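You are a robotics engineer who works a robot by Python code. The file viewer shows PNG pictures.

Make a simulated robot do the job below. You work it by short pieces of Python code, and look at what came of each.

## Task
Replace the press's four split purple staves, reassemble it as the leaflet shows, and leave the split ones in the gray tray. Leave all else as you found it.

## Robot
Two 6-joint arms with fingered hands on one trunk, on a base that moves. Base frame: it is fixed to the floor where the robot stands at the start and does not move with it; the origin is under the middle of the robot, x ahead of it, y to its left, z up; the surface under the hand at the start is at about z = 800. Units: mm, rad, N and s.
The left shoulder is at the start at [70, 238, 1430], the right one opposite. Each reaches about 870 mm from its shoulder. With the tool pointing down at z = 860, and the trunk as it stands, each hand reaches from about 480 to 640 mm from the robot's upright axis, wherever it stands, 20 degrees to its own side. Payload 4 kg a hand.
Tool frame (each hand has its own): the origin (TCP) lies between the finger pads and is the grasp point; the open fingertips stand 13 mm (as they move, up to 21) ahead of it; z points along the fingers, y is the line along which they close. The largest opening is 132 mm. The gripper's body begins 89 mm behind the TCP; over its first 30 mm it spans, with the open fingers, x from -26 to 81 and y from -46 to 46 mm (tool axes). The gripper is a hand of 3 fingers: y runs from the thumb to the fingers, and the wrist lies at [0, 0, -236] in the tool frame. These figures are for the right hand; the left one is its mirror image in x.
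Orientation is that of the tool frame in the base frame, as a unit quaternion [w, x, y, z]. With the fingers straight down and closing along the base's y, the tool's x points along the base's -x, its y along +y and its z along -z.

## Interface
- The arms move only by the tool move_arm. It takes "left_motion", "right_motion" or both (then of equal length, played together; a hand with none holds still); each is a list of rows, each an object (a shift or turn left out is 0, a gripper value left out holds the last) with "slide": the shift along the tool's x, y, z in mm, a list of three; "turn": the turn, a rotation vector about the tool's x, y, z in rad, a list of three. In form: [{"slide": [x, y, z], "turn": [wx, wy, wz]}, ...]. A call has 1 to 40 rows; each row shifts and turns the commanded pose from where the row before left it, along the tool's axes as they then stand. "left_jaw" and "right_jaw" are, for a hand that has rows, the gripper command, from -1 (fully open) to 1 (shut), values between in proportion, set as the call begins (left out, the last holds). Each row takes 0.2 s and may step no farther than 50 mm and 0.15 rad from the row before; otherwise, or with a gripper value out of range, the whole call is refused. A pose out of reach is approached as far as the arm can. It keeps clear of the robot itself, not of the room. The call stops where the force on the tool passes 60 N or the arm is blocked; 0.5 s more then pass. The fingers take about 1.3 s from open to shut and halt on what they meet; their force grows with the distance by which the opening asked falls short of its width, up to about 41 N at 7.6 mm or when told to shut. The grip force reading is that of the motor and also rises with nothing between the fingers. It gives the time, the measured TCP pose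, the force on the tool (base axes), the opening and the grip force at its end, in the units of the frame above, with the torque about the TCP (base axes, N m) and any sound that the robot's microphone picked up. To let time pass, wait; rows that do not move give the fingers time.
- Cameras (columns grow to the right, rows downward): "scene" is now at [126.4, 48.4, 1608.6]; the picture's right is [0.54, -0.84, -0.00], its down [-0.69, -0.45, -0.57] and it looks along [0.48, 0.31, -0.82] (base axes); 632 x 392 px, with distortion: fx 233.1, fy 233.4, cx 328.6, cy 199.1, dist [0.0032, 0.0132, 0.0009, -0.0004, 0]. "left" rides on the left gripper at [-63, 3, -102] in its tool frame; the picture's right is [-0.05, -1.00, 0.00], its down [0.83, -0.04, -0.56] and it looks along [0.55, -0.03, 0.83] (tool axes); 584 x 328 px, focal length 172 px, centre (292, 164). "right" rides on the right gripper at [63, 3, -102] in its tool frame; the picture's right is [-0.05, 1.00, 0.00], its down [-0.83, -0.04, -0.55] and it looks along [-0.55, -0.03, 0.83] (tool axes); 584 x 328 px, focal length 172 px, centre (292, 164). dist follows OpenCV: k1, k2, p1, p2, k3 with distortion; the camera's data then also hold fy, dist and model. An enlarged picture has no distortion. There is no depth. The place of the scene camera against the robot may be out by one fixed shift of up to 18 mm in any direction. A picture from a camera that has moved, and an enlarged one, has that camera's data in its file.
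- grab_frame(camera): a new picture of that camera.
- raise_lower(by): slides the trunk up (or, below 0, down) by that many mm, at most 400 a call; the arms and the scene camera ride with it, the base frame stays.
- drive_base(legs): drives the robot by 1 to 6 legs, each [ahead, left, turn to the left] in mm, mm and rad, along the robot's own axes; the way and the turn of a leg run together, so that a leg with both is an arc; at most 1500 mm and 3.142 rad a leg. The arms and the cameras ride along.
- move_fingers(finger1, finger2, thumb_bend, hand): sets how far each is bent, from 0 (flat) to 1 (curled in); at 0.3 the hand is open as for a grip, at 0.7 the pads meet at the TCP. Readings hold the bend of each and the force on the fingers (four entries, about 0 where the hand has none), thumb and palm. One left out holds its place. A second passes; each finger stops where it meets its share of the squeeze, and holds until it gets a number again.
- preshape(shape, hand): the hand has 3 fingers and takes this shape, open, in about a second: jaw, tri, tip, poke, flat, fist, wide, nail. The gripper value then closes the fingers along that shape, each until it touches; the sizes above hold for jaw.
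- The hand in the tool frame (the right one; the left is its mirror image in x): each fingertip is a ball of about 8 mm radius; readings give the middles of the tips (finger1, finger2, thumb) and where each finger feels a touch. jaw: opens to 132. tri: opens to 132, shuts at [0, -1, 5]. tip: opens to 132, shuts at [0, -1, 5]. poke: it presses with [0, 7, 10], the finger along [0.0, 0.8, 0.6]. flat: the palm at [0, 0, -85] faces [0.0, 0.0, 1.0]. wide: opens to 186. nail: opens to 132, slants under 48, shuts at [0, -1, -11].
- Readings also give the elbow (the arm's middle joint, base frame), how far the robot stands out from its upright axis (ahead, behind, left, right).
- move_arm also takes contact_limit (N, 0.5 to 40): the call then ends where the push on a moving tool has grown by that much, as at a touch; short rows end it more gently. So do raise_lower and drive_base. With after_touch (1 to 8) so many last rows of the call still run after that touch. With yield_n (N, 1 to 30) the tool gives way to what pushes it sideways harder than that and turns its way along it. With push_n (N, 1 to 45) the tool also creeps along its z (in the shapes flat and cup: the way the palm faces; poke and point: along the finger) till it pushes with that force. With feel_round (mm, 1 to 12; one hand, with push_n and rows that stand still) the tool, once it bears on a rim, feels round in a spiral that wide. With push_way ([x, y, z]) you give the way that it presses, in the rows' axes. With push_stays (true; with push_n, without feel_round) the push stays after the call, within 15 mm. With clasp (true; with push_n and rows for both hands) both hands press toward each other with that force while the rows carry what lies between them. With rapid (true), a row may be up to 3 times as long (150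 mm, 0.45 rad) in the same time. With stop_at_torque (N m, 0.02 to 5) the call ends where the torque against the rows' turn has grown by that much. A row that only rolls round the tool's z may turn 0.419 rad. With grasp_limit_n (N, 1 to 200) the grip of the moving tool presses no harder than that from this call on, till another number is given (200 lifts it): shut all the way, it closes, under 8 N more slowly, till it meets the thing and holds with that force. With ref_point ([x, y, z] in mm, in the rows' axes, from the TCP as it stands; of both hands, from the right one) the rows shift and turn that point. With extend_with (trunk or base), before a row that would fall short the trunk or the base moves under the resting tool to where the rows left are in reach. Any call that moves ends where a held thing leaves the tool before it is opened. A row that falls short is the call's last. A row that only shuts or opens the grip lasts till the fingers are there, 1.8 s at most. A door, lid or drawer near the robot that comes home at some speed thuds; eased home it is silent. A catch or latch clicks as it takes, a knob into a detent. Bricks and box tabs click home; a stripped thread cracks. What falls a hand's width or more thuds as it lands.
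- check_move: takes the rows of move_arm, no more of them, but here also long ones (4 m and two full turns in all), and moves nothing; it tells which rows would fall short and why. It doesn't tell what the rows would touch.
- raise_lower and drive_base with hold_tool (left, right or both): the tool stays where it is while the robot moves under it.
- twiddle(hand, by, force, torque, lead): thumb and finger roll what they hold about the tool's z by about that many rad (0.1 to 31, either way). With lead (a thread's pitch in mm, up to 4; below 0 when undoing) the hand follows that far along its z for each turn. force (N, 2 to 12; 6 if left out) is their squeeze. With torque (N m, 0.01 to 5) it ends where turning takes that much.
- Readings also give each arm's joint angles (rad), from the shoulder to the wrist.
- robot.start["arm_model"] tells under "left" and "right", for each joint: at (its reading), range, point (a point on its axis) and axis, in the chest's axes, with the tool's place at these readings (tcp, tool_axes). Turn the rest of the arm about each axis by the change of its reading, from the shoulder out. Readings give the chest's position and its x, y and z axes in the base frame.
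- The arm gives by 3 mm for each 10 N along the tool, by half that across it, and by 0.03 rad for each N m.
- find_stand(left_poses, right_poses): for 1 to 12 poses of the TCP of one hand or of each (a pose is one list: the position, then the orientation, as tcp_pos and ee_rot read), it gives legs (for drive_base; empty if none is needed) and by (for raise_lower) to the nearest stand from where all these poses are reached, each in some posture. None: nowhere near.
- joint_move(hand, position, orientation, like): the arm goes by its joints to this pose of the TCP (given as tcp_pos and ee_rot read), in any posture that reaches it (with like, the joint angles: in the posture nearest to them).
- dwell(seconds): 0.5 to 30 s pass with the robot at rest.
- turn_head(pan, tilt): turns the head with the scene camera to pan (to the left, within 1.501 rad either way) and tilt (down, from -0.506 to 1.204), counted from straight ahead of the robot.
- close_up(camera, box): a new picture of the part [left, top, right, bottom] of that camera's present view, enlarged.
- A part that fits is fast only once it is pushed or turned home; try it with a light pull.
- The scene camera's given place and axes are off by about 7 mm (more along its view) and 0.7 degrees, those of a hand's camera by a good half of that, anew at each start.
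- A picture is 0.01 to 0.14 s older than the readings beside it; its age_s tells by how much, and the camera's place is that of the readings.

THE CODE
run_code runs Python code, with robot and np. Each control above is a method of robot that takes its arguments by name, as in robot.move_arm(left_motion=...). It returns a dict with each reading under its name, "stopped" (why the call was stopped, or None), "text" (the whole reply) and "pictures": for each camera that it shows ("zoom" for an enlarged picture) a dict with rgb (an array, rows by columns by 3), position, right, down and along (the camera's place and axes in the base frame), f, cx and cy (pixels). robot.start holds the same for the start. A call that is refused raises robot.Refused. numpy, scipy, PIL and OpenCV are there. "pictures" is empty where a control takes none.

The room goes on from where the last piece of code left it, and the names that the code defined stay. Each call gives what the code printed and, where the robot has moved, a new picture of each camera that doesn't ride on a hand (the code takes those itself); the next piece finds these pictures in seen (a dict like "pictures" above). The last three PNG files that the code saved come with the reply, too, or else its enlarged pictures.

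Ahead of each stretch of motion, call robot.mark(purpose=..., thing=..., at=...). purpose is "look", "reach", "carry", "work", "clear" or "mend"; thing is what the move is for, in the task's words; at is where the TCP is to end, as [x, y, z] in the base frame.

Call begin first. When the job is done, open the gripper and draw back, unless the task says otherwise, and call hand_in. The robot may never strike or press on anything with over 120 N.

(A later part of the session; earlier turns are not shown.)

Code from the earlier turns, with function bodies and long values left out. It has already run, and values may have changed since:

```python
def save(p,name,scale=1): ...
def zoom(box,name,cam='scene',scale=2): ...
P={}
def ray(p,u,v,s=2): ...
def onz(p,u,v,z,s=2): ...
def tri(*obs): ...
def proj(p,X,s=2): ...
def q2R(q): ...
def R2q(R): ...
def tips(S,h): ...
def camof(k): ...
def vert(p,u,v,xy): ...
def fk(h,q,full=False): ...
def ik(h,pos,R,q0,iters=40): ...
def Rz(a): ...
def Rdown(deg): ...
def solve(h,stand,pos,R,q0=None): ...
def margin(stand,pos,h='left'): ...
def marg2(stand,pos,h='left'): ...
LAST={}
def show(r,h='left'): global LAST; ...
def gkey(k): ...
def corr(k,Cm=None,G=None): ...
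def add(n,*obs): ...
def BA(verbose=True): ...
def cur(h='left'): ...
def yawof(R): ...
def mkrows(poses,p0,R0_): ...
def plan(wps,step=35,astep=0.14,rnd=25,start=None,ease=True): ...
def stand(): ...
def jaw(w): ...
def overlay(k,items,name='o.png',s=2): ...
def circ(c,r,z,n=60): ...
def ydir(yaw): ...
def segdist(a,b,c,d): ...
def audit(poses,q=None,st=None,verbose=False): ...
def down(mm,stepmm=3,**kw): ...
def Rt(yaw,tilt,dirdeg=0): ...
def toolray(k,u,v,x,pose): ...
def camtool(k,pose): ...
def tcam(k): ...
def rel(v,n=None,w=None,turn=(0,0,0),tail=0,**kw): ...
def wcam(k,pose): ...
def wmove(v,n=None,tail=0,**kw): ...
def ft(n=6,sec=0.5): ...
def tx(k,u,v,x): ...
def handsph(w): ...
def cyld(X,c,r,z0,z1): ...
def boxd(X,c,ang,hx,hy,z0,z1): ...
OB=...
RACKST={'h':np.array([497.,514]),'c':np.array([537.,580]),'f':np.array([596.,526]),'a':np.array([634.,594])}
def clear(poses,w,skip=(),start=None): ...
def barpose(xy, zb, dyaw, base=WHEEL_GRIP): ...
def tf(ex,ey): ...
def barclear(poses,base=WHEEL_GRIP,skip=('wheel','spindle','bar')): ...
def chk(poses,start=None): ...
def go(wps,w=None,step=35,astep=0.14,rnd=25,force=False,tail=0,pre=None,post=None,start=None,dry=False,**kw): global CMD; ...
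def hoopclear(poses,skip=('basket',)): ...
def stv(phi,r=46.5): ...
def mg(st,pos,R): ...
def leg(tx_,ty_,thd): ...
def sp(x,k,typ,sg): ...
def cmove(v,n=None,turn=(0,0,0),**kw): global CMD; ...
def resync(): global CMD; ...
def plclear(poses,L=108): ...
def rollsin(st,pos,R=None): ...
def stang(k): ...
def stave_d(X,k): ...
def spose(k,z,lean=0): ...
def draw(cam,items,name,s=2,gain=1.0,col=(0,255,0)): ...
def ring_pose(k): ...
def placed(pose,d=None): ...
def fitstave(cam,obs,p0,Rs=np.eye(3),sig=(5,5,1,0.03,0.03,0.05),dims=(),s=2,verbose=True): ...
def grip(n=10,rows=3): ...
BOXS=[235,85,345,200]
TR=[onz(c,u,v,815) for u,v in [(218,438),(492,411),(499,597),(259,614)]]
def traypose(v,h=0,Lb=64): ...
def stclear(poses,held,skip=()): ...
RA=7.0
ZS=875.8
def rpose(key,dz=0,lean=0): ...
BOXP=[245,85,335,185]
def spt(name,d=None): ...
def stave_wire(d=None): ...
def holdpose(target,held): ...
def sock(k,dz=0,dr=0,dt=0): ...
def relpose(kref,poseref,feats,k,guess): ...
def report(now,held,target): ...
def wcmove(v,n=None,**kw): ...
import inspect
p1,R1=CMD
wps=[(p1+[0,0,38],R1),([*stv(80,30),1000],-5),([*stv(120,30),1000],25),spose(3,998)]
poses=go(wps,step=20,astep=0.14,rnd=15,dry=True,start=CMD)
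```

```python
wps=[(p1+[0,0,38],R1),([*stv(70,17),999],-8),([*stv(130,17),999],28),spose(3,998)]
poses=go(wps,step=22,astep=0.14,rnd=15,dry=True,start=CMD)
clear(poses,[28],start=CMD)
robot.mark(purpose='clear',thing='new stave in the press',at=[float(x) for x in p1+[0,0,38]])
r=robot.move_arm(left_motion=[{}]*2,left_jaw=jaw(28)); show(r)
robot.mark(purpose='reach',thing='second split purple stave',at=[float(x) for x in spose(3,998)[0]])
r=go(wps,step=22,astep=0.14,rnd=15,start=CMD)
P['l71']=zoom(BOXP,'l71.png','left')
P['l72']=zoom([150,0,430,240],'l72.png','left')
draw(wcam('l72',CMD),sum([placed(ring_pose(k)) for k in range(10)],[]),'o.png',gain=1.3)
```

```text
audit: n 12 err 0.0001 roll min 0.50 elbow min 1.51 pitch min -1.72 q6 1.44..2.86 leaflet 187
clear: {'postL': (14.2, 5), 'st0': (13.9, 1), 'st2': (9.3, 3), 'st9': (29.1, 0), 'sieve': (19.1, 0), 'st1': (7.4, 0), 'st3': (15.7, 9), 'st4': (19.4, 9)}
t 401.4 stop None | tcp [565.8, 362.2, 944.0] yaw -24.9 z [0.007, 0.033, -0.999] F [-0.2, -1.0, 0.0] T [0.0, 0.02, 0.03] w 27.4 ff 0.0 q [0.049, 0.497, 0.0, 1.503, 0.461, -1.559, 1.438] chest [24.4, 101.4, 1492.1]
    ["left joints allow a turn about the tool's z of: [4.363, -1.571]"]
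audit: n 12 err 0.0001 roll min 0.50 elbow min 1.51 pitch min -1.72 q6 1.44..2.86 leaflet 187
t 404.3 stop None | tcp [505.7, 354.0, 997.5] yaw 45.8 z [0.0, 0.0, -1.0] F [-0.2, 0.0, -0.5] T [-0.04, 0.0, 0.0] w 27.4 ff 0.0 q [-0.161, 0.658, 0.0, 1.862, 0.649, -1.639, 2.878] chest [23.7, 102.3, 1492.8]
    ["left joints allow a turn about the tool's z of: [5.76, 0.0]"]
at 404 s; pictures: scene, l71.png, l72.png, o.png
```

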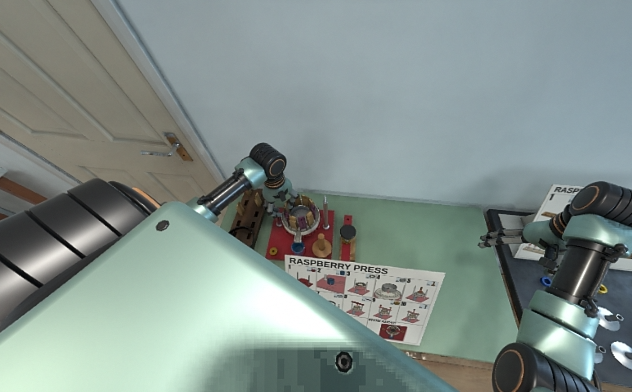

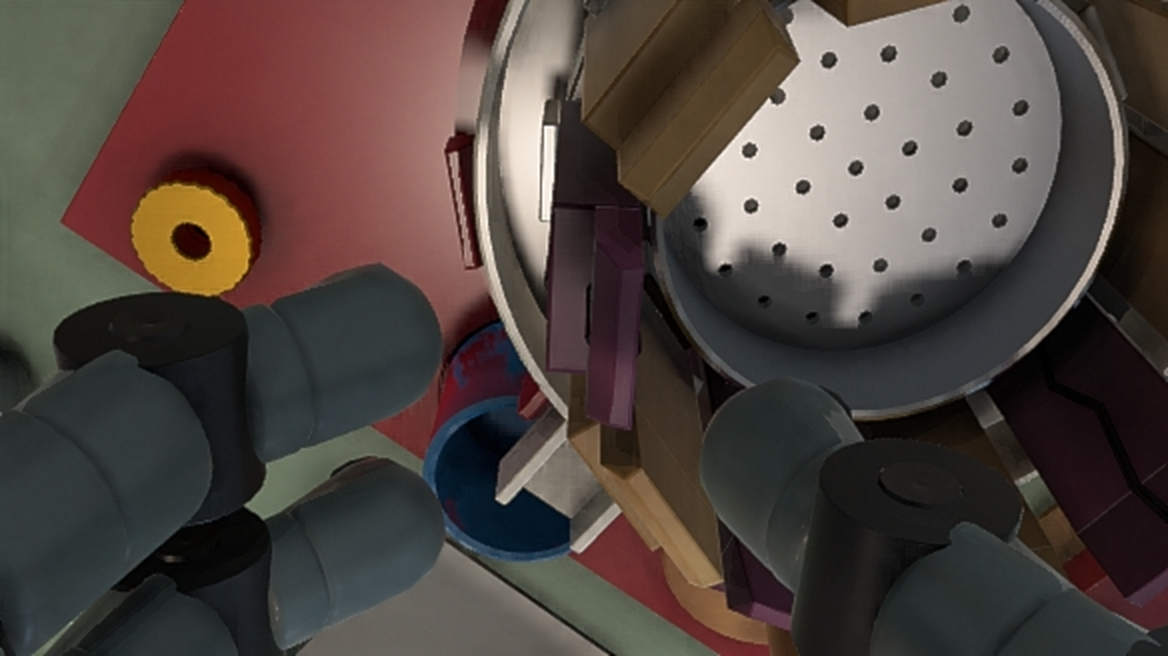

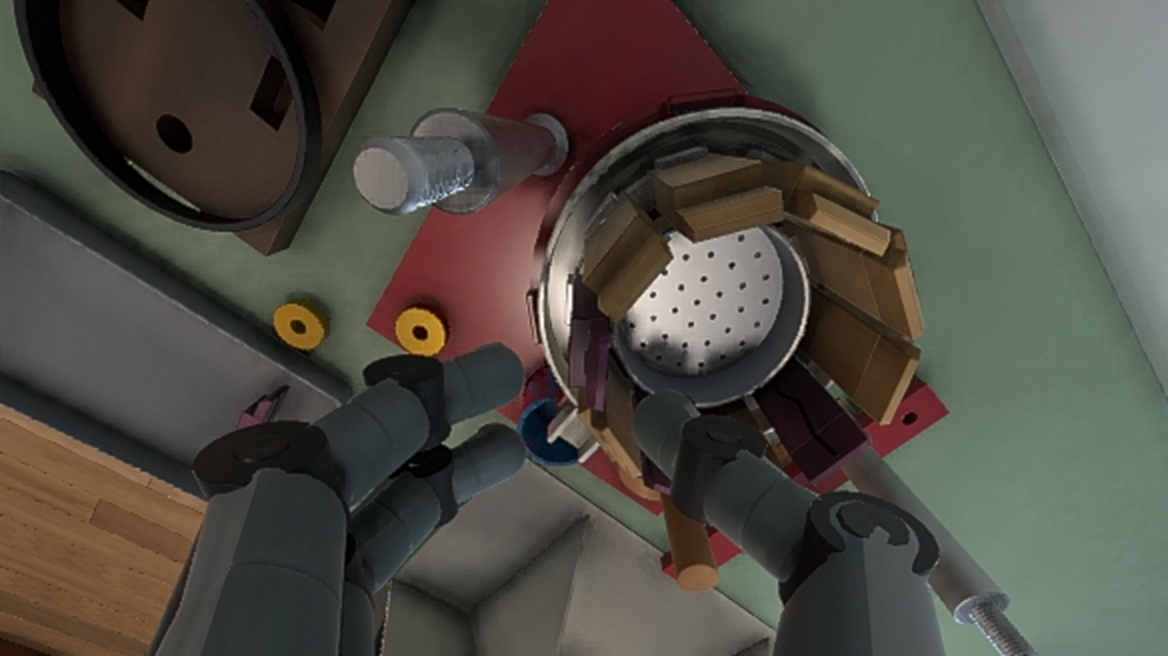

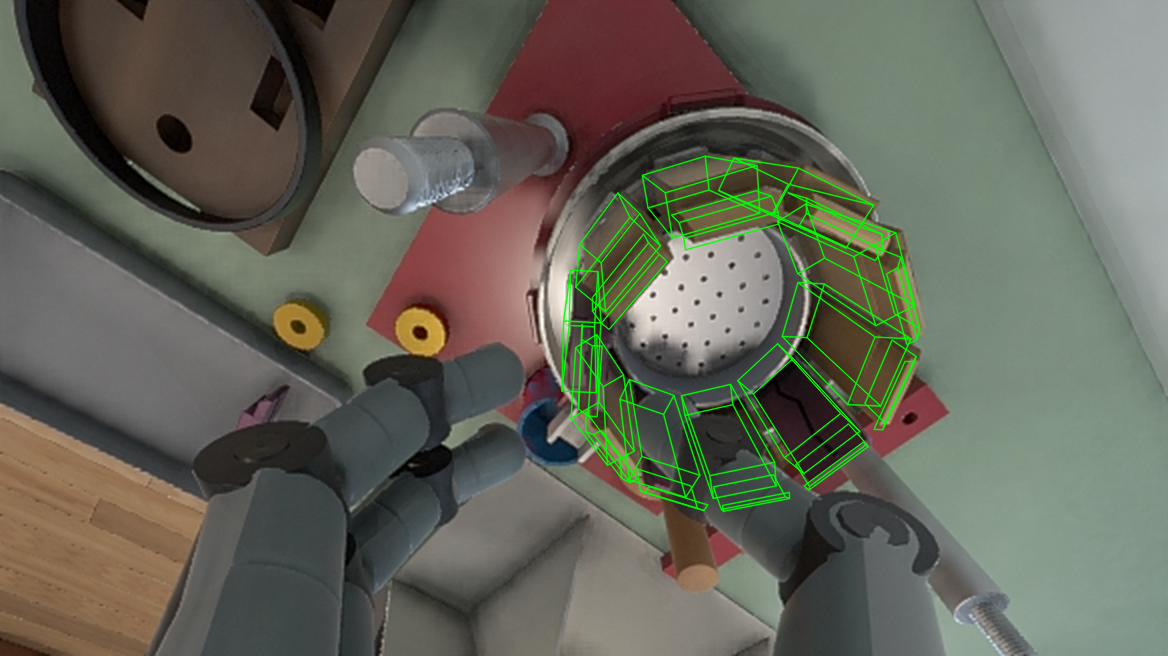

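```python
obs=[('nso',553,206),('nst',594,207),('nsi',641,207),('fso',546,369),('nto',622,268),('nti',643,266),('fto',610,428),('fti',631,429),('fch',586,416)]
S3,_=fitstave(tcam('l71'),obs,np.array([0,0,46.]))
draw(tcam('l71'),placed(S3),'o.png',gain=1.6)
PRE3=CMD
# feasibility of the leaned insertion at socket 3 and of the pick of spare 'a'
for lean in (20,25,30):
    print('lean',lean)
    ps=[spose(3,z,lean) for z in (985,965,944)]
    audit(ps); clear(ps,[8,28],start=ps[0])
    ps=[rpose('a',dz,lean) for dz in (46,20,0)]
    audit(ps); clear(ps,[8,28],start=ps[0])
```

```text
stave at [-1.03 -2.53 47.83] rot deg [-0.08 -1.96 -0.15] {} rms px 1.9
lean 20
audit: n 3 err 0.0000 roll min 0.32 elbow min 1.83 pitch min -1.58 q6 2.79..2.81 leaflet 117
clear: {'st2': (8.3, 2), 'st3': (-2.5, 1), 'st4': (8.3, 2), 'st5': (17.5, 2), 'st6': (21.9, 2), 'sieve': (17.0, 2), 'postL': (27.2, 2), 'pan': (26.9, 2), 'st7': (29.1, 2)}
audit: n 3 err 0.0000 roll min 0.71 elbow min 0.57 pitch min -0.84 q6 1.28..1.50 leaflet 273
clear: {'wall': (0.2, 2), 'rack_a': (-3.2, 2), 'rack_f': (19.9, 2)}
lean 25
audit: n 3 err 0.0000 roll min 0.25 elbow min 1.84 pitch min -1.54 q6 2.79..2.79 leaflet 102
clear: {'st2': (8.6, 2), 'st3': (-2.5, 1), 'st4': (8.2, 1), 'st5': (14.2, 2), 'st6': (17.8, 2), 'sieve': (17.0, 2), 'pan': (25.9, 2), 'postL': (29.0, 0), 'st7': (26.8, 2)}
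audit: n 3 err 0.0001 roll min 0.71 elbow min 0.68 pitch min -0.72 q6 1.32..1.55 leaflet 275
clear: {'wall': (11.1, 0), 'rack_a': (-3.2, 2), 'rack_f': (16.1, 2)}
lean 30
audit: n 3 err 0.0000 roll min 0.19 elbow min 1.84 pitch min -1.49 q6 2.78..2.80 leaflet 88
clear: {'st2': (9.0, 2), 'st3': (-2.5, 1), 'st4': (7.8, 1), 'st5': (10.4, 2), 'st6': (13.7, 2), 'sieve': (17.0, 2), 'pan': (25.0, 2), 'postL': (29.5, 0), 'st7': (24.8, 2)}
audit: n 3 err 0.0001 roll min 0.71 elbow min 0.75 pitch min -0.60 q6 1.33..1.60 leaflet 277
clear: {'wall': (22.2, 2), 'rack_a': (-3.2, 2), 'rack_f': (12.4, 2)}
at 404 s; pictures: o.png
```

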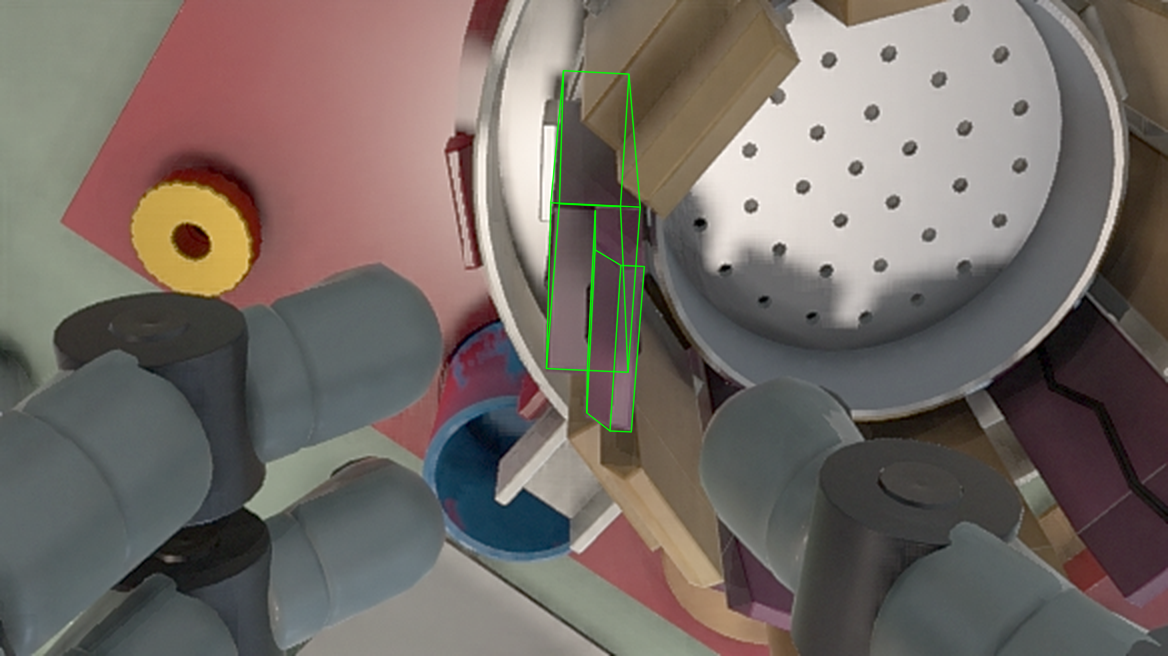

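```python
robot.mark(purpose='reach',thing='second split purple stave',at=[float(x) for x in CMD[0]+CMD[1]@[-0.8,-3.6,51]])
r=cmove((-0.8,-3.6,51),n=4)
P['l73']=zoom(BOXS,'l73.png','left')
draw(tcam('l73'),placed((np.array([0,1.2,-4]),np.eye(3))),'o.png',gain=1.6)
```

```text
t 405.5 stop None | tcp [510.1, 350.2, 947.0] yaw 45.6 z [0.0, 0.0, -1.0] F [0.7, -0.2, -0.1] T [-0.01, 0.02, 0.02] w 27.4 ff 0.1 q [-0.131, 0.534, 0.0, 1.709, 0.529, -1.555, 2.77] chest [23.8, 102.2, 1492.8]
    ["left joints allow a turn about the tool's z of: [5.76, -0.175]"]
at 405 s; pictures: scene, l73.png, o.png
```

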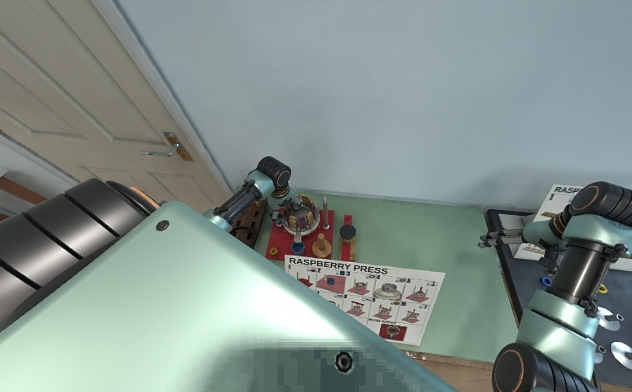

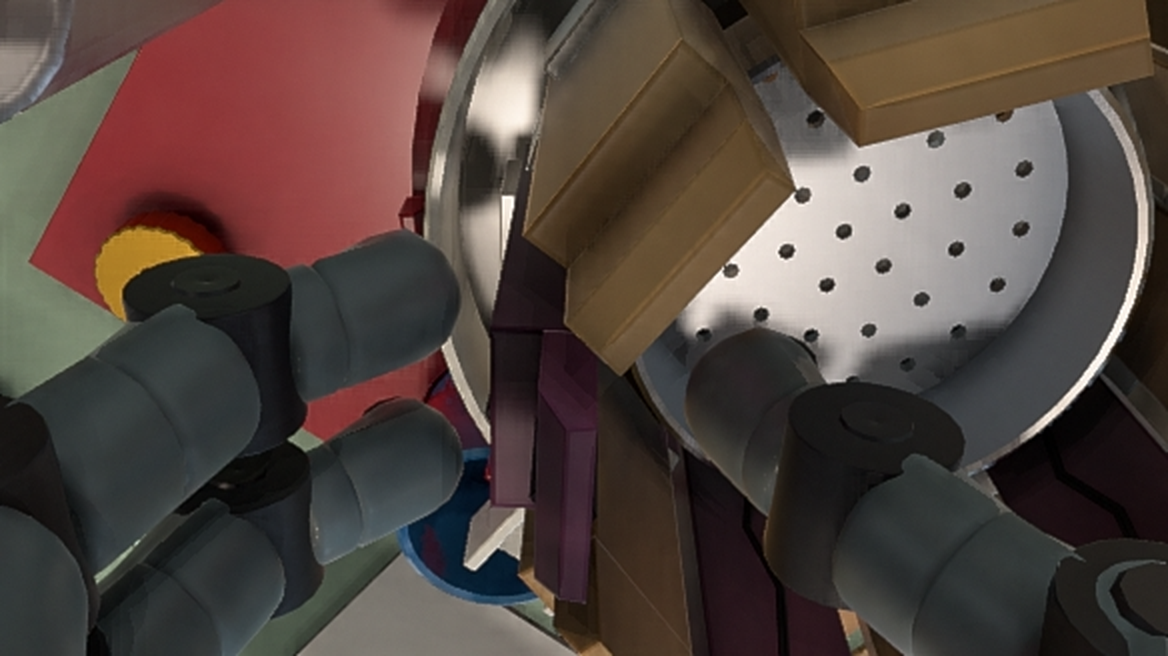

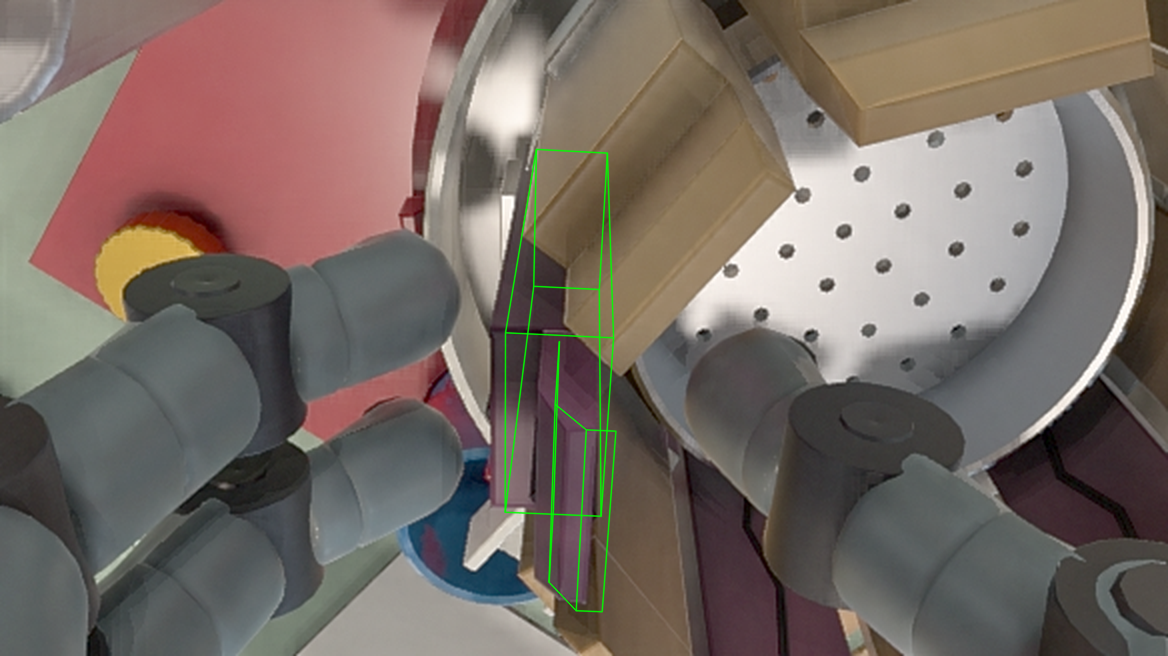

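```python
obs=[('nso',492,328),('nst',542,332),('fso',491,502),('nto',568,430),('nti',596,430),('fto',559,600),('fti',585,602),('fch',535,573)]
S3b,_=fitstave(tcam('l73'),obs,np.array([0,1.2,-4.]))
POSE73=CMD
robot.mark(purpose='reach',thing='second split purple stave',at=[float(x) for x in CMD[0]+CMD[1]@[-0.5,1.7,0]])
r=cmove((-0.5,1.7,0),n=1,tail=2,left_jaw=1,grasp_limit_n=12); print(r['left_fingertips'],r['left_touch'],r['left_finger forces'],r.get('left_mean force'))
GR3=CMD
robot.mark(purpose='work',thing='second split purple stave',at=[float(x) for x in CMD[0]+[0,0,22]])
r=cmove((0,0,-22),n=4,contact_limit=8)
P['l74']=zoom(BOXS,'l74.png','left')
```

```text
stave at [-0.26  3.03 -2.62] rot deg [-0.03 -2.43  0.06] {} rms px 1.4
t 406.6 stop None | tcp [508.4, 352.6, 948.1] yaw 45.6 z [0.002, 0.001, -1.0] F [-0.6, 0.3, 0.2] T [0.02, -0.01, 0.0] w 7.2 ff 8.0 q [-0.136, 0.539, 0.0, 1.712, 0.532, -1.553, 2.772] chest [23.5, 102.2, 1492.8]
    ["left joints allow a turn about the tool's z of: [5.76, -0.175]"]
[[-12.0, 13.6, 6.2], [12.3, 12.5, 6.5], [0.2, -13.6, 5.2]] [[-11.0, 5.8, 6.0], [11.8, 5.6, 6.4], [0.1, -5.6, 4.7]] [0.8, 0.8, 0.1, 0.0, 1.5, 0.1] [0.05, -0.24, 0.24]
t 407.9 stop None | tcp [507.4, 352.9, 968.5] yaw 45.6 z [0.001, -0.002, -1.0] F [-0.4, 0.0, -0.6] T [-0.03, 0.02, 0.0] w 8.1 ff 12.6 q [-0.147, 0.585, 0.0, 1.778, 0.578, -1.595, 2.813] chest [23.7, 102.3, 1492.8]
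    ["left joints allow a turn about the tool's z of: [5.76, -0.175]"]
at 408 s; pictures: scene, l74.png
```

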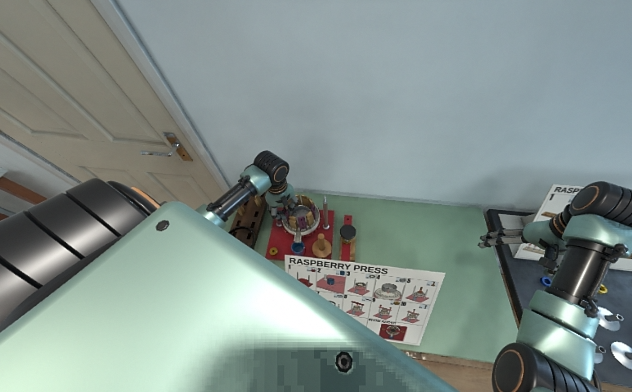

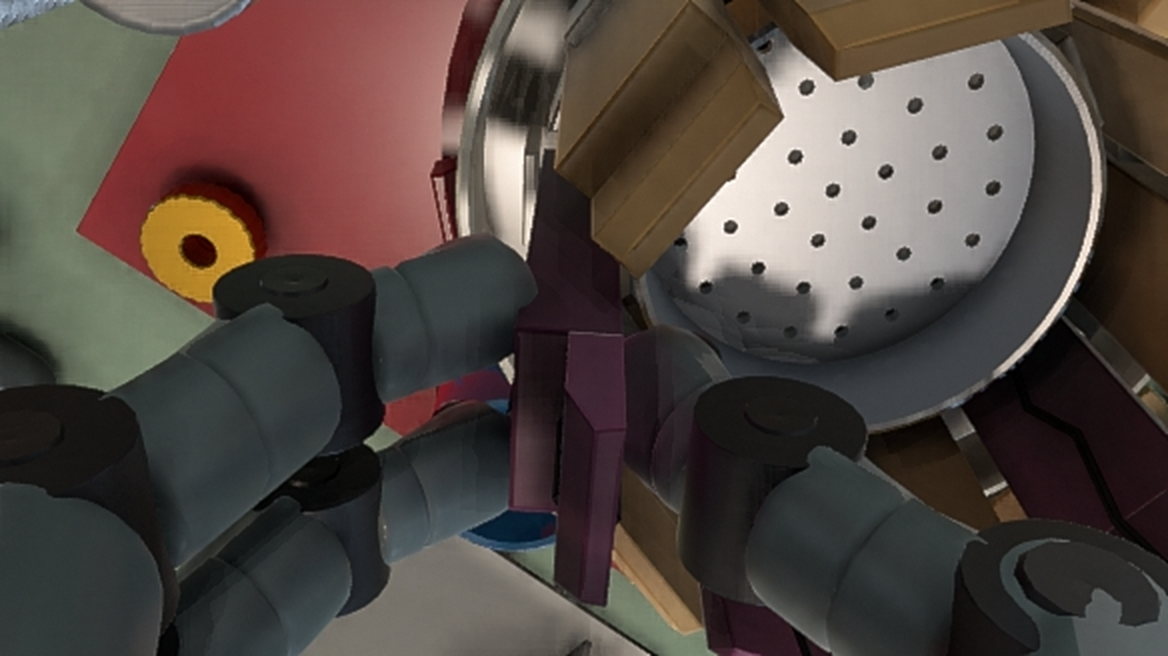

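```python
obs=[('nso',518,331),('nst',569,333),('nsi',624,335),('fso',510,508),('nto',596,431),('nti',623,430),('fto',582,603),('fti',607,604),('fch',556,578)]
H3,_=fitstave(tcam('l74'),obs,np.array([0,0,-3.]))
OB.pop('st3',None)
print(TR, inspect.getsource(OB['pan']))
Lb=68+H3[0][2]
wps=[(CMD[0]+[-8,8,26],CMD[1]),([455,392,982],Rt(34,8,34)),([340,440,925],Rt(15,32,15)),traypose(-20,14,Lb+4)]
poses=go(wps,step=30,astep=0.12,rnd=25,dry=True,start=CMD)
clear(poses,[8],start=CMD); stclear([CMD]+poses,H3)
for p,R in poses: print(p,round(yawof(R),1),np.round(rollsin(stand(),p,R),2))
```

```text
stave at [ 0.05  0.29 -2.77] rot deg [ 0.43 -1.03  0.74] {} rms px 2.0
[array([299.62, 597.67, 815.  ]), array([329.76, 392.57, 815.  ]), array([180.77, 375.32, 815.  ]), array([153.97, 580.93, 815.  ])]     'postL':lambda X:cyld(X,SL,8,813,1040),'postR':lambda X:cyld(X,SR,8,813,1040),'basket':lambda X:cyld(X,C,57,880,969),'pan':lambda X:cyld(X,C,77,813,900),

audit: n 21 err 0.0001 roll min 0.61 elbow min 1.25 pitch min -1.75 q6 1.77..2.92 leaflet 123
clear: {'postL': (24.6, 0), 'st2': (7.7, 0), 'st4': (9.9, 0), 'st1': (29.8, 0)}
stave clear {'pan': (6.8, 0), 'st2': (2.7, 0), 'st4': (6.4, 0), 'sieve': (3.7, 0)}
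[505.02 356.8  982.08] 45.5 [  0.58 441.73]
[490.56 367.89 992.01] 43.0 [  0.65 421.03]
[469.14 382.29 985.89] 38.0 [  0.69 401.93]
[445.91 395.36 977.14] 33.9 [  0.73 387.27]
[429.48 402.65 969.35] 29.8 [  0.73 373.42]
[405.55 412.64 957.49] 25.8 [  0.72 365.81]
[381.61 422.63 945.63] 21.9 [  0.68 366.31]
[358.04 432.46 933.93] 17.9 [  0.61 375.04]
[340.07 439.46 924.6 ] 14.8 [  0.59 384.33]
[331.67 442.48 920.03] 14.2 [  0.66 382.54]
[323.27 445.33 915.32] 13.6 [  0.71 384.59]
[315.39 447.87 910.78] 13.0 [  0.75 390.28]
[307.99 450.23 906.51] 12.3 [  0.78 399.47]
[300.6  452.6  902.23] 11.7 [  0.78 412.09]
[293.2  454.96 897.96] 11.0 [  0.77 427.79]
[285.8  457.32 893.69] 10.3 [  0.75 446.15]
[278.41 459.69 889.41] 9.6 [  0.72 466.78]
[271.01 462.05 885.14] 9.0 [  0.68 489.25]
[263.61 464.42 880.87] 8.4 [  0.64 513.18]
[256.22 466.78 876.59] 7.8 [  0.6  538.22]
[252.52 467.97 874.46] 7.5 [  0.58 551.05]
at 408 s; pictures: scene
```

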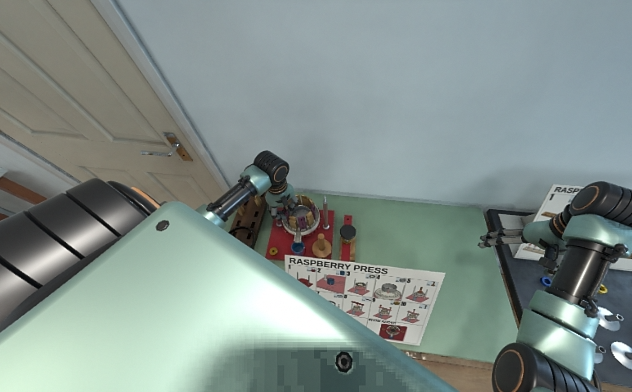

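```python
wps=[(CMD[0]+[-8,8,26],CMD[1]),([440,385,985],Rt(32,8,187)),([330,425,925],Rt(15,30,187)),traypose(-20,14,Lb+4)]
poses=go(wps,step=32,astep=0.12,rnd=25,dry=True,start=CMD)
clear(poses,[8],start=CMD); stclear([CMD]+poses,H3)
for p,R in poses: print(p,round(yawof(R),1),np.round(rollsin(stand(),p,R),2))
```

```text
audit: n 12 err 0.0001 roll min 0.61 elbow min 1.25 pitch min -1.75 q6 1.77..2.83 leaflet 153
clear: {'postL': (22.9, 4), 'st2': (7.7, 0), 'st4': (10.0, 0), 'st1': (29.9, 0)}
stave clear {'pan': (7.1, 0), 'st2': (2.8, 0), 'st4': (6.4, 0), 'sieve': (3.8, 0)}
[504.6  357.2  983.33] 45.5 [  0.59 440.67]
[487.29 366.24 992.75] 42.5 [  0.65 428.58]
[460.94 376.69 988.41] 36.7 [  0.69 424.33]
[432.93 387.49 980.21] 31.7 [  0.73 421.04]
[412.66 394.94 970.09] 27.4 [  0.73 433.93]
[386.49 404.46 955.82] 23.1 [  0.72 447.18]
[360.33 413.97 941.54] 18.9 [  0.7  462.01]
[336.24 423.19 928.15] 14.6 [  0.67 478.93]
[311.94 435.02 913.22] 12.3 [  0.65 495.95]
[288.17 448.19 897.71] 10.3 [  0.62 516.93]
[264.4  461.37 882.21] 8.4 [  0.59 539.36]
[252.52 467.97 874.46] 7.5 [  0.58 551.05]
at 408 s; pictures: scene
```

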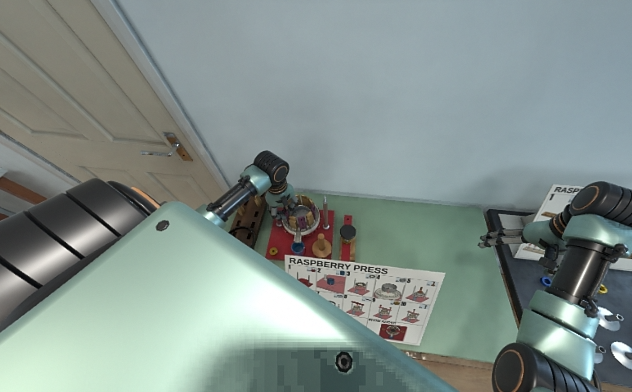

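```python
wps[-1]=traypose(-20,9,69)
robot.mark(purpose='carry',thing='second split purple stave',at=[float(x) for x in wps[-1][0]-[0,0,9]])
r=go(wps,step=32,astep=0.12,rnd=25,start=CMD)
P['l75']=zoom([150,40,430,240],'l75.png','left')
```

```text
audit: n 12 err 0.0001 roll min 0.60 elbow min 1.22 pitch min -1.74 q6 1.76..2.83 leaflet 153
t 410.7 stop None | tcp [251.7, 470.2, 869.4] yaw 7.6 z [-0.701, -0.097, -0.707] F [0.8, 0.5, -0.3] T [-0.02, -0.03, 0.02] w 8.0 ff 12.2 q [-0.34, 0.613, 0.0, 1.237, 0.888, -1.733, 1.763] chest [23.2, 102.6, 1492.8]
    ["left joints allow a turn about the tool's z of: [4.712, -1.222]"]
at 411 s; pictures: scene, l75.png
```

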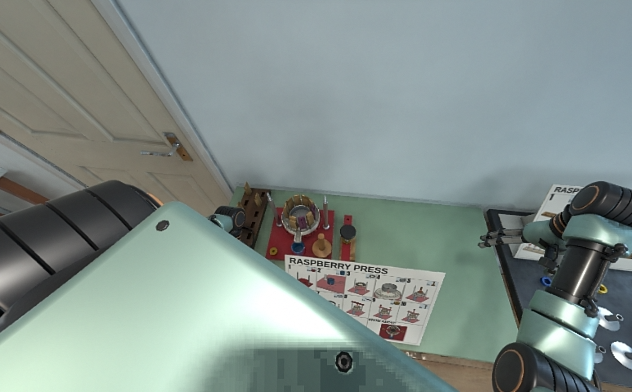

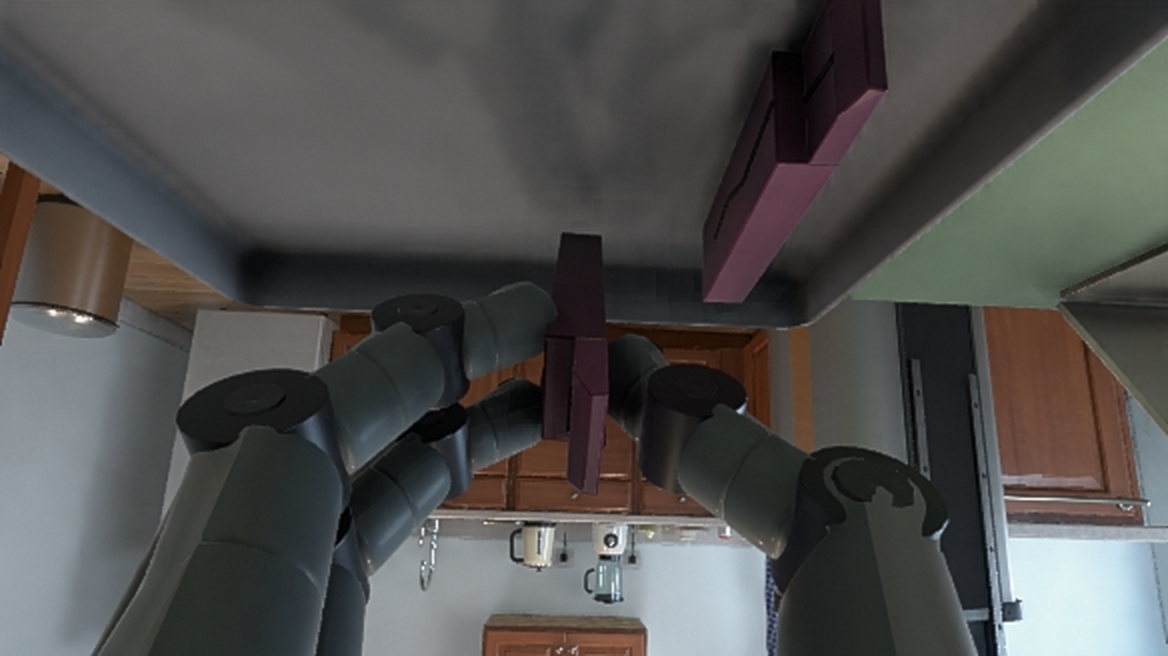

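```python
r=down(16,2,contact_limit=1.8)
CMD=(cur()[0],CMD[1])
robot.mark(purpose='clear',thing='second split purple stave',at=[float(x) for x in CMD[0]])
r=robot.move_arm(left_motion=[{}]*3,left_jaw=jaw(28)); show(r)
P['l76']=zoom([150,0,430,200],'l76.png','left')
LA=27
wps=[([330,480,895],Rt(7,28,187)),([470,540,925],Rt(7,6,7)),([600,586,928],Rt(7,LA,7)),rpose('a',46,LA)]
poses=go(wps,step=40,astep=0.14,rnd=40,dry=True,start=CMD)
clear(poses,[28],start=CMD)
for p,R in poses: print(p,round(yawof(R),1),np.round(rollsin(stand(),p,R),2))
```

```text
t 412.7 stop stopped in row 7 (left hand): the force on the tool changed by as much as was asked; the commanded pose now lies on the row's line, as far along as the tool got | tcp [253.5, 467.5, 858.4] yaw 7.6 z [-0.699, -0.096, -0.708] F [-0.1, -0.1, 1.4] T [0.0, 0.04, -0.01] w 8.0 ff 11.9 q [-0.309, 0.586, 0.0, 1.185, 0.852, -1.719, 1.738] chest [23.0, 102.0, 1492.2]
    ["left joints allow a turn about the tool's z of: [4.712, -1.222]", "stopped in row 7 (left hand): the force on the tool changed by as much as was asked; the commanded pose now lies on the row's line, as far along as the tool got"]
t 414.2 stop None | tcp [253.7, 467.8, 858.3] yaw 7.6 z [-0.699, -0.096, -0.708] F [-0.3, -0.1, 0.5] T [0.0, 0.02, 0.02] w 28.5 ff 0.0 q [-0.309, 0.586, 0.0, 1.183, 0.852, -1.719, 1.738] chest [23.1, 101.9, 1492.2]
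    ["left joints allow a turn about the tool's z of: [4.712, -1.222]"]
audit: n 13 err 0.0001 roll min 0.62 elbow min 0.99 pitch min -1.70 q6 1.57..2.03 leaflet 220
clear: {'rack_c': (17.4, 9), 'rack_a': (16.7, 12), 'wall': (15.5, 12)}
[270.32 470.25 866.45] 7.4 [  0.58 552.23]
[304.02 475.94 882.39] 7.2 [  0.65 531.73]
[338.21 484.94 895.34] 7.0 [  0.7 521.7]
[361.25 493.44 901.65] 7.0 [  0.75 506.81]
[390.42 505.89 907.95] 7.0 [  0.8  499.05]
[421.55 519.24 914.62] 7.0 [  0.84 495.24]
[451.68 531.98 920.64] 7.0 [  0.87 493.97]
[483.85 544.63 924.62] 7.0 [  0.87 500.25]
[519.27 557.43 926.14] 7.0 [  0.86 514.62]
[554.81 570.01 926.96] 7.0 [  0.83 530.94]
[586.52 581.13 927.55] 7.0 [  0.81 545.82]
[621.24 588.67 922.19] 7.0 [  0.76 572.43]
[639.29 590.93 917.26] 7.0 [  0.73 587.81]
at 414 s; pictures: scene, l76.png
```

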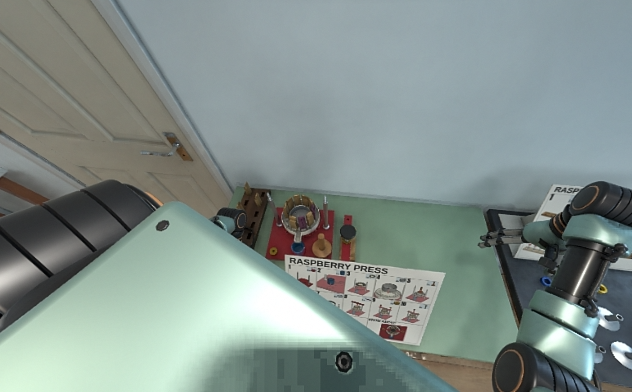

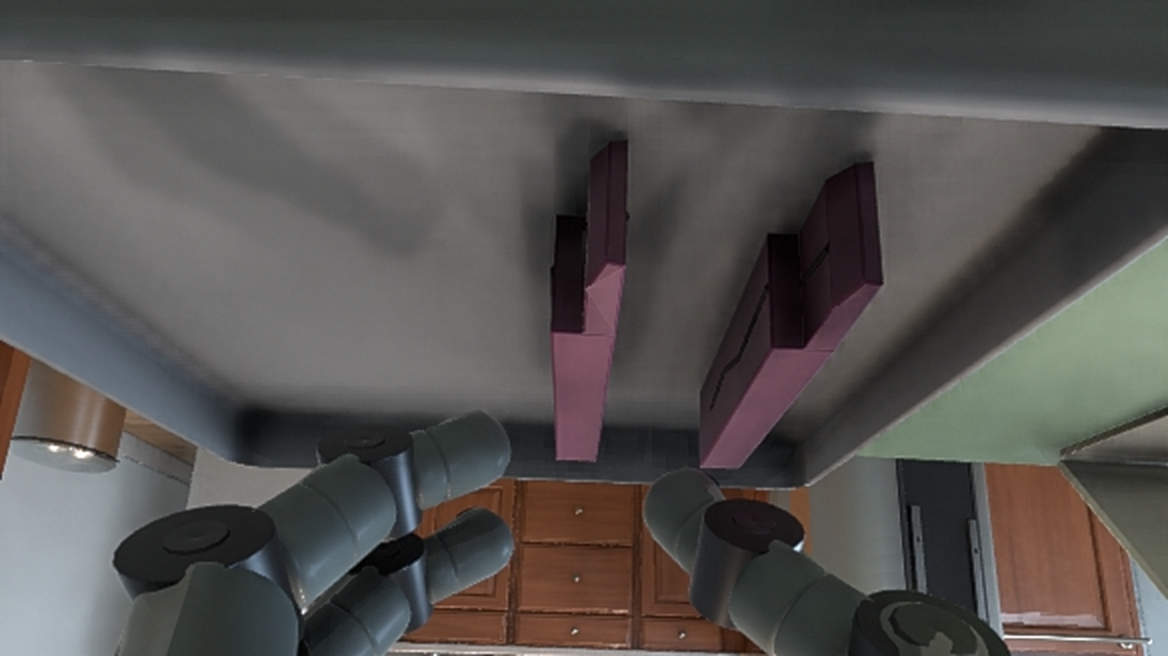

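```python
LA=29
wps=[([330,480,895],Rt(7,28,187)),([470,535,922],Rt(7,8,7)),([595,585,926],Rt(7,LA,7)),(rpose('a',42,LA)[0]-[3,0,0],Rt(7,LA,7))]
poses=go(wps,step=40,astep=0.14,rnd=40,dry=True,start=CMD)
clear(poses,[28],start=CMD)
robot.mark(purpose='reach',thing='spare stave in the rack',at=[float(x) for x in wps[-1][0]])
r=go(wps,step=40,astep=0.14,rnd=40,start=CMD)
P['l77']=zoom([235,45,345,185],'l77.png','left')
P['l78']=zoom([100,0,480,260],'l78.png','left')
ra=(np.array([*RACKST['a'],ZS]),Rdown(RA))
draw(wcam('l77',CMD),placed(ra),'o.png',gain=1.5)
```

```text
audit: n 13 err 0.0001 roll min 0.62 elbow min 1.01 pitch min -1.70 q6 1.58..2.08 leaflet 220
clear: {'rack_c': (14.2, 9), 'rack_a': (14.4, 12), 'wall': (22.9, 12)}
audit: n 13 err 0.0001 roll min 0.62 elbow min 1.01 pitch min -1.70 q6 1.58..2.08 leaflet 220
t 417.4 stop None | tcp [633.9, 590.3, 913.7] yaw 7.0 z [0.483, 0.055, -0.874] F [0.0, 0.2, -0.3] T [-0.02, 0.03, 0.02] w 28.5 ff 0.0 q [-0.122, 0.836, 0.0, 1.045, 0.944, -0.609, 1.611] chest [23.1, 102.3, 1492.2]
    ["left joints allow a turn about the tool's z of: [4.538, -1.396]"]
at 417 s; pictures: scene, l77.png, l78.png, o.png
```

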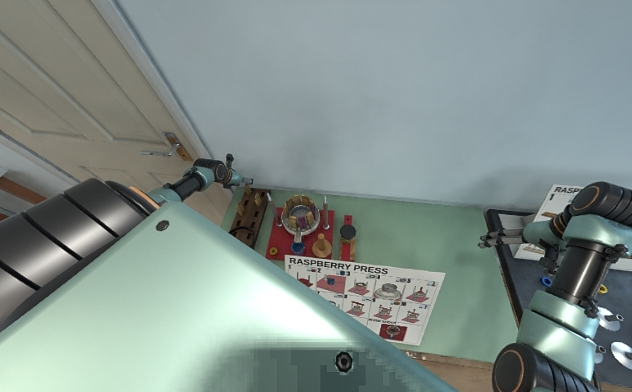

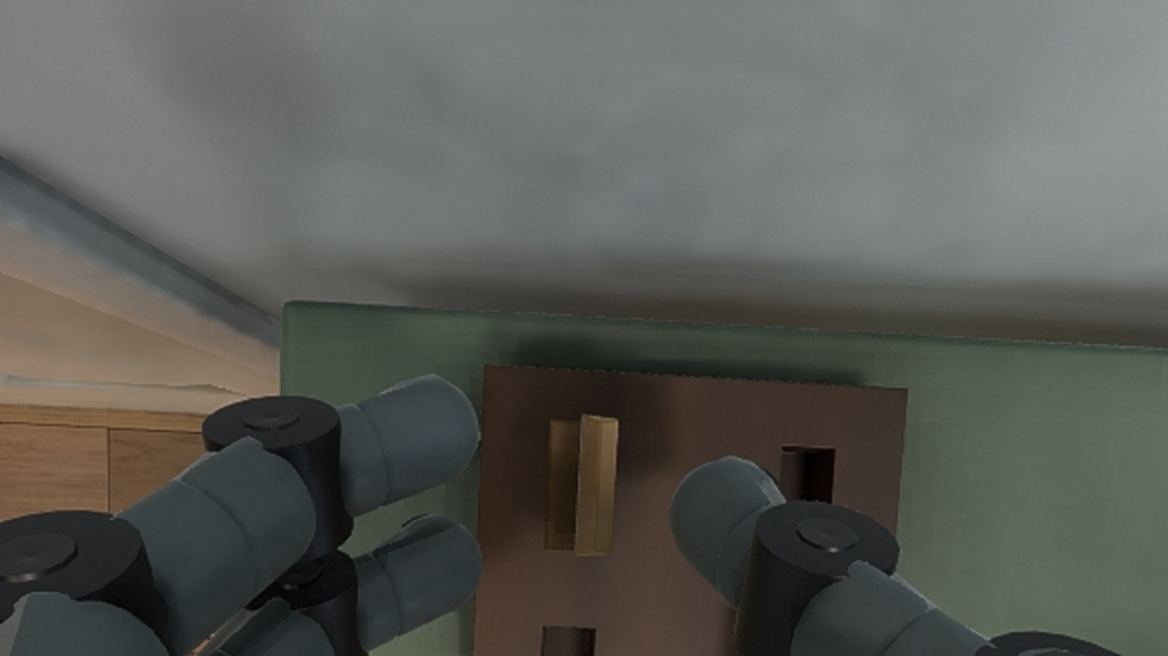

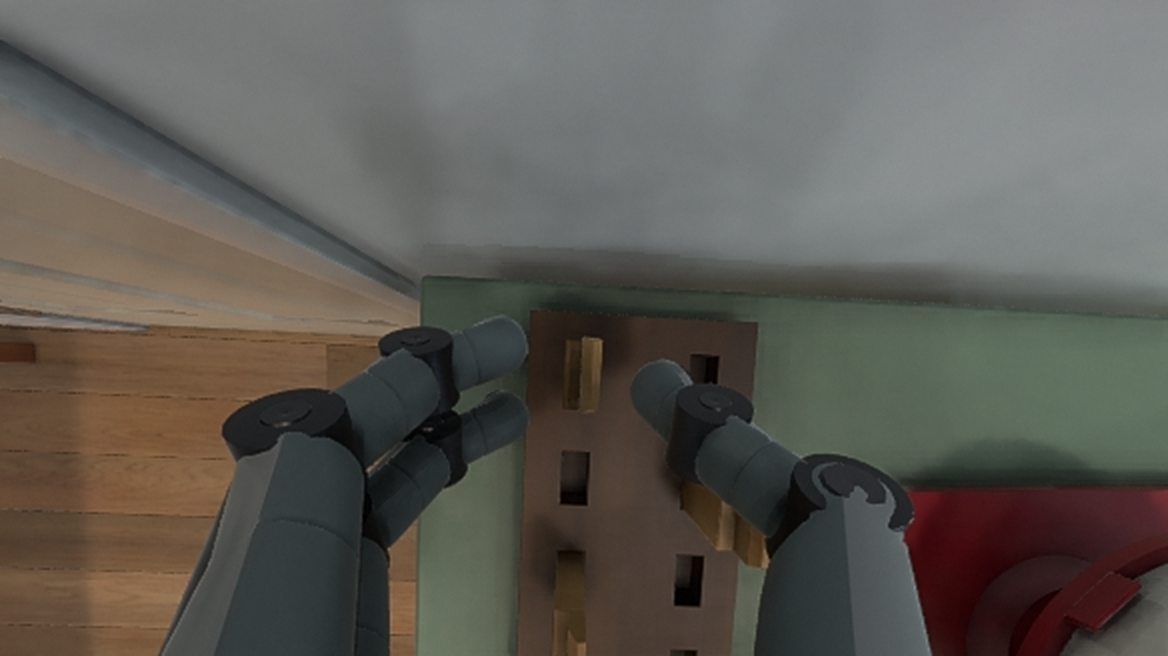

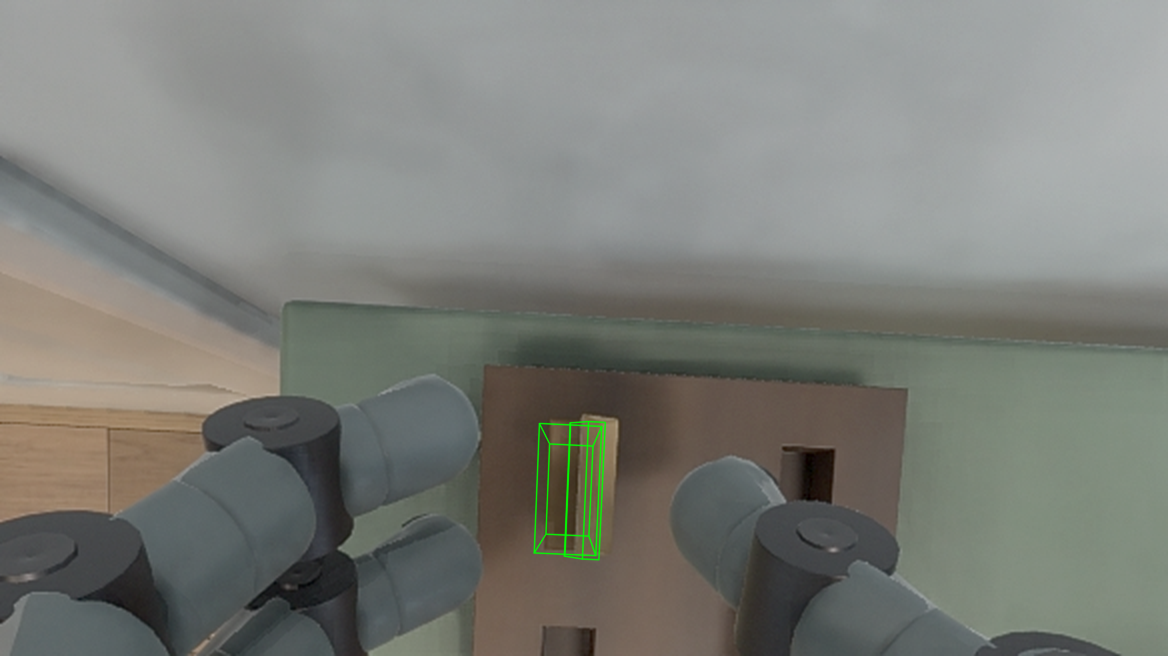

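```python
obs=[('nso',550,419),('fso',545,549),('nch',581,415),('fch',576,555),('nti',617,418),('fti',611,555)]
SA,_=fitstave(wcam('l77',CMD),obs,ra[0],ra[1],sig=(5,5,0.7,0.01,0.01,0.05))
print(SA[0]-ra[0])
RLA=Rt(RA,LA,RA)
tip=SA[0]-0.8*np.array([*ydir(RA),0])-[0,0,13]
GA=(tip-5.5*RLA[:,2],RLA); print(GA[0])
wps=[(GA[0]+[0,0,32],RLA),GA]
poses=go(wps,step=14,rnd=6,dry=True,start=CMD); clear(poses,[28],start=CMD)
robot.mark(purpose='reach',thing='spare stave in the rack',at=[float(x) for x in GA[0]])
r=go(wps,step=14,rnd=6,start=CMD)
P['l79']=zoom(BOXS,'l79.png','left')
draw(wcam('l79',CMD),placed(SA),'o.png',gain=1.5)
```

```text
stave at [642.53 590.53 876.31] rot deg [ 0.08 -0.07 -0.25] {} rms px 1.3
[ 1.13 -1.87  0.51]
[639.98 589.41 868.12]
audit: n 5 err 0.0000 roll min 0.70 elbow min 0.71 pitch min -0.61 q6 1.31..1.56 leaflet 273
clear: {'wall': (19.3, 2), 'rack_a': (5.2, 2), 'rack_f': (11.1, 4)}
audit: n 5 err 0.0000 roll min 0.70 elbow min 0.71 pitch min -0.61 q6 1.31..1.56 leaflet 273
t 418.9 stop None | tcp [639.2, 590.4, 868.8] yaw 7.0 z [0.483, 0.055, -0.874] F [-0.4, 0.1, -0.5] T [-0.01, 0.01, 0.0] w 28.5 ff 0.1 q [0.059, 0.719, 0.0, 0.756, 1.002, -0.541, 1.34] chest [23.5, 102.7, 1491.1]
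    ["left joints allow a turn about the tool's z of: [4.363, -1.571]"]
at 419 s; pictures: scene, l79.png, o.png
```

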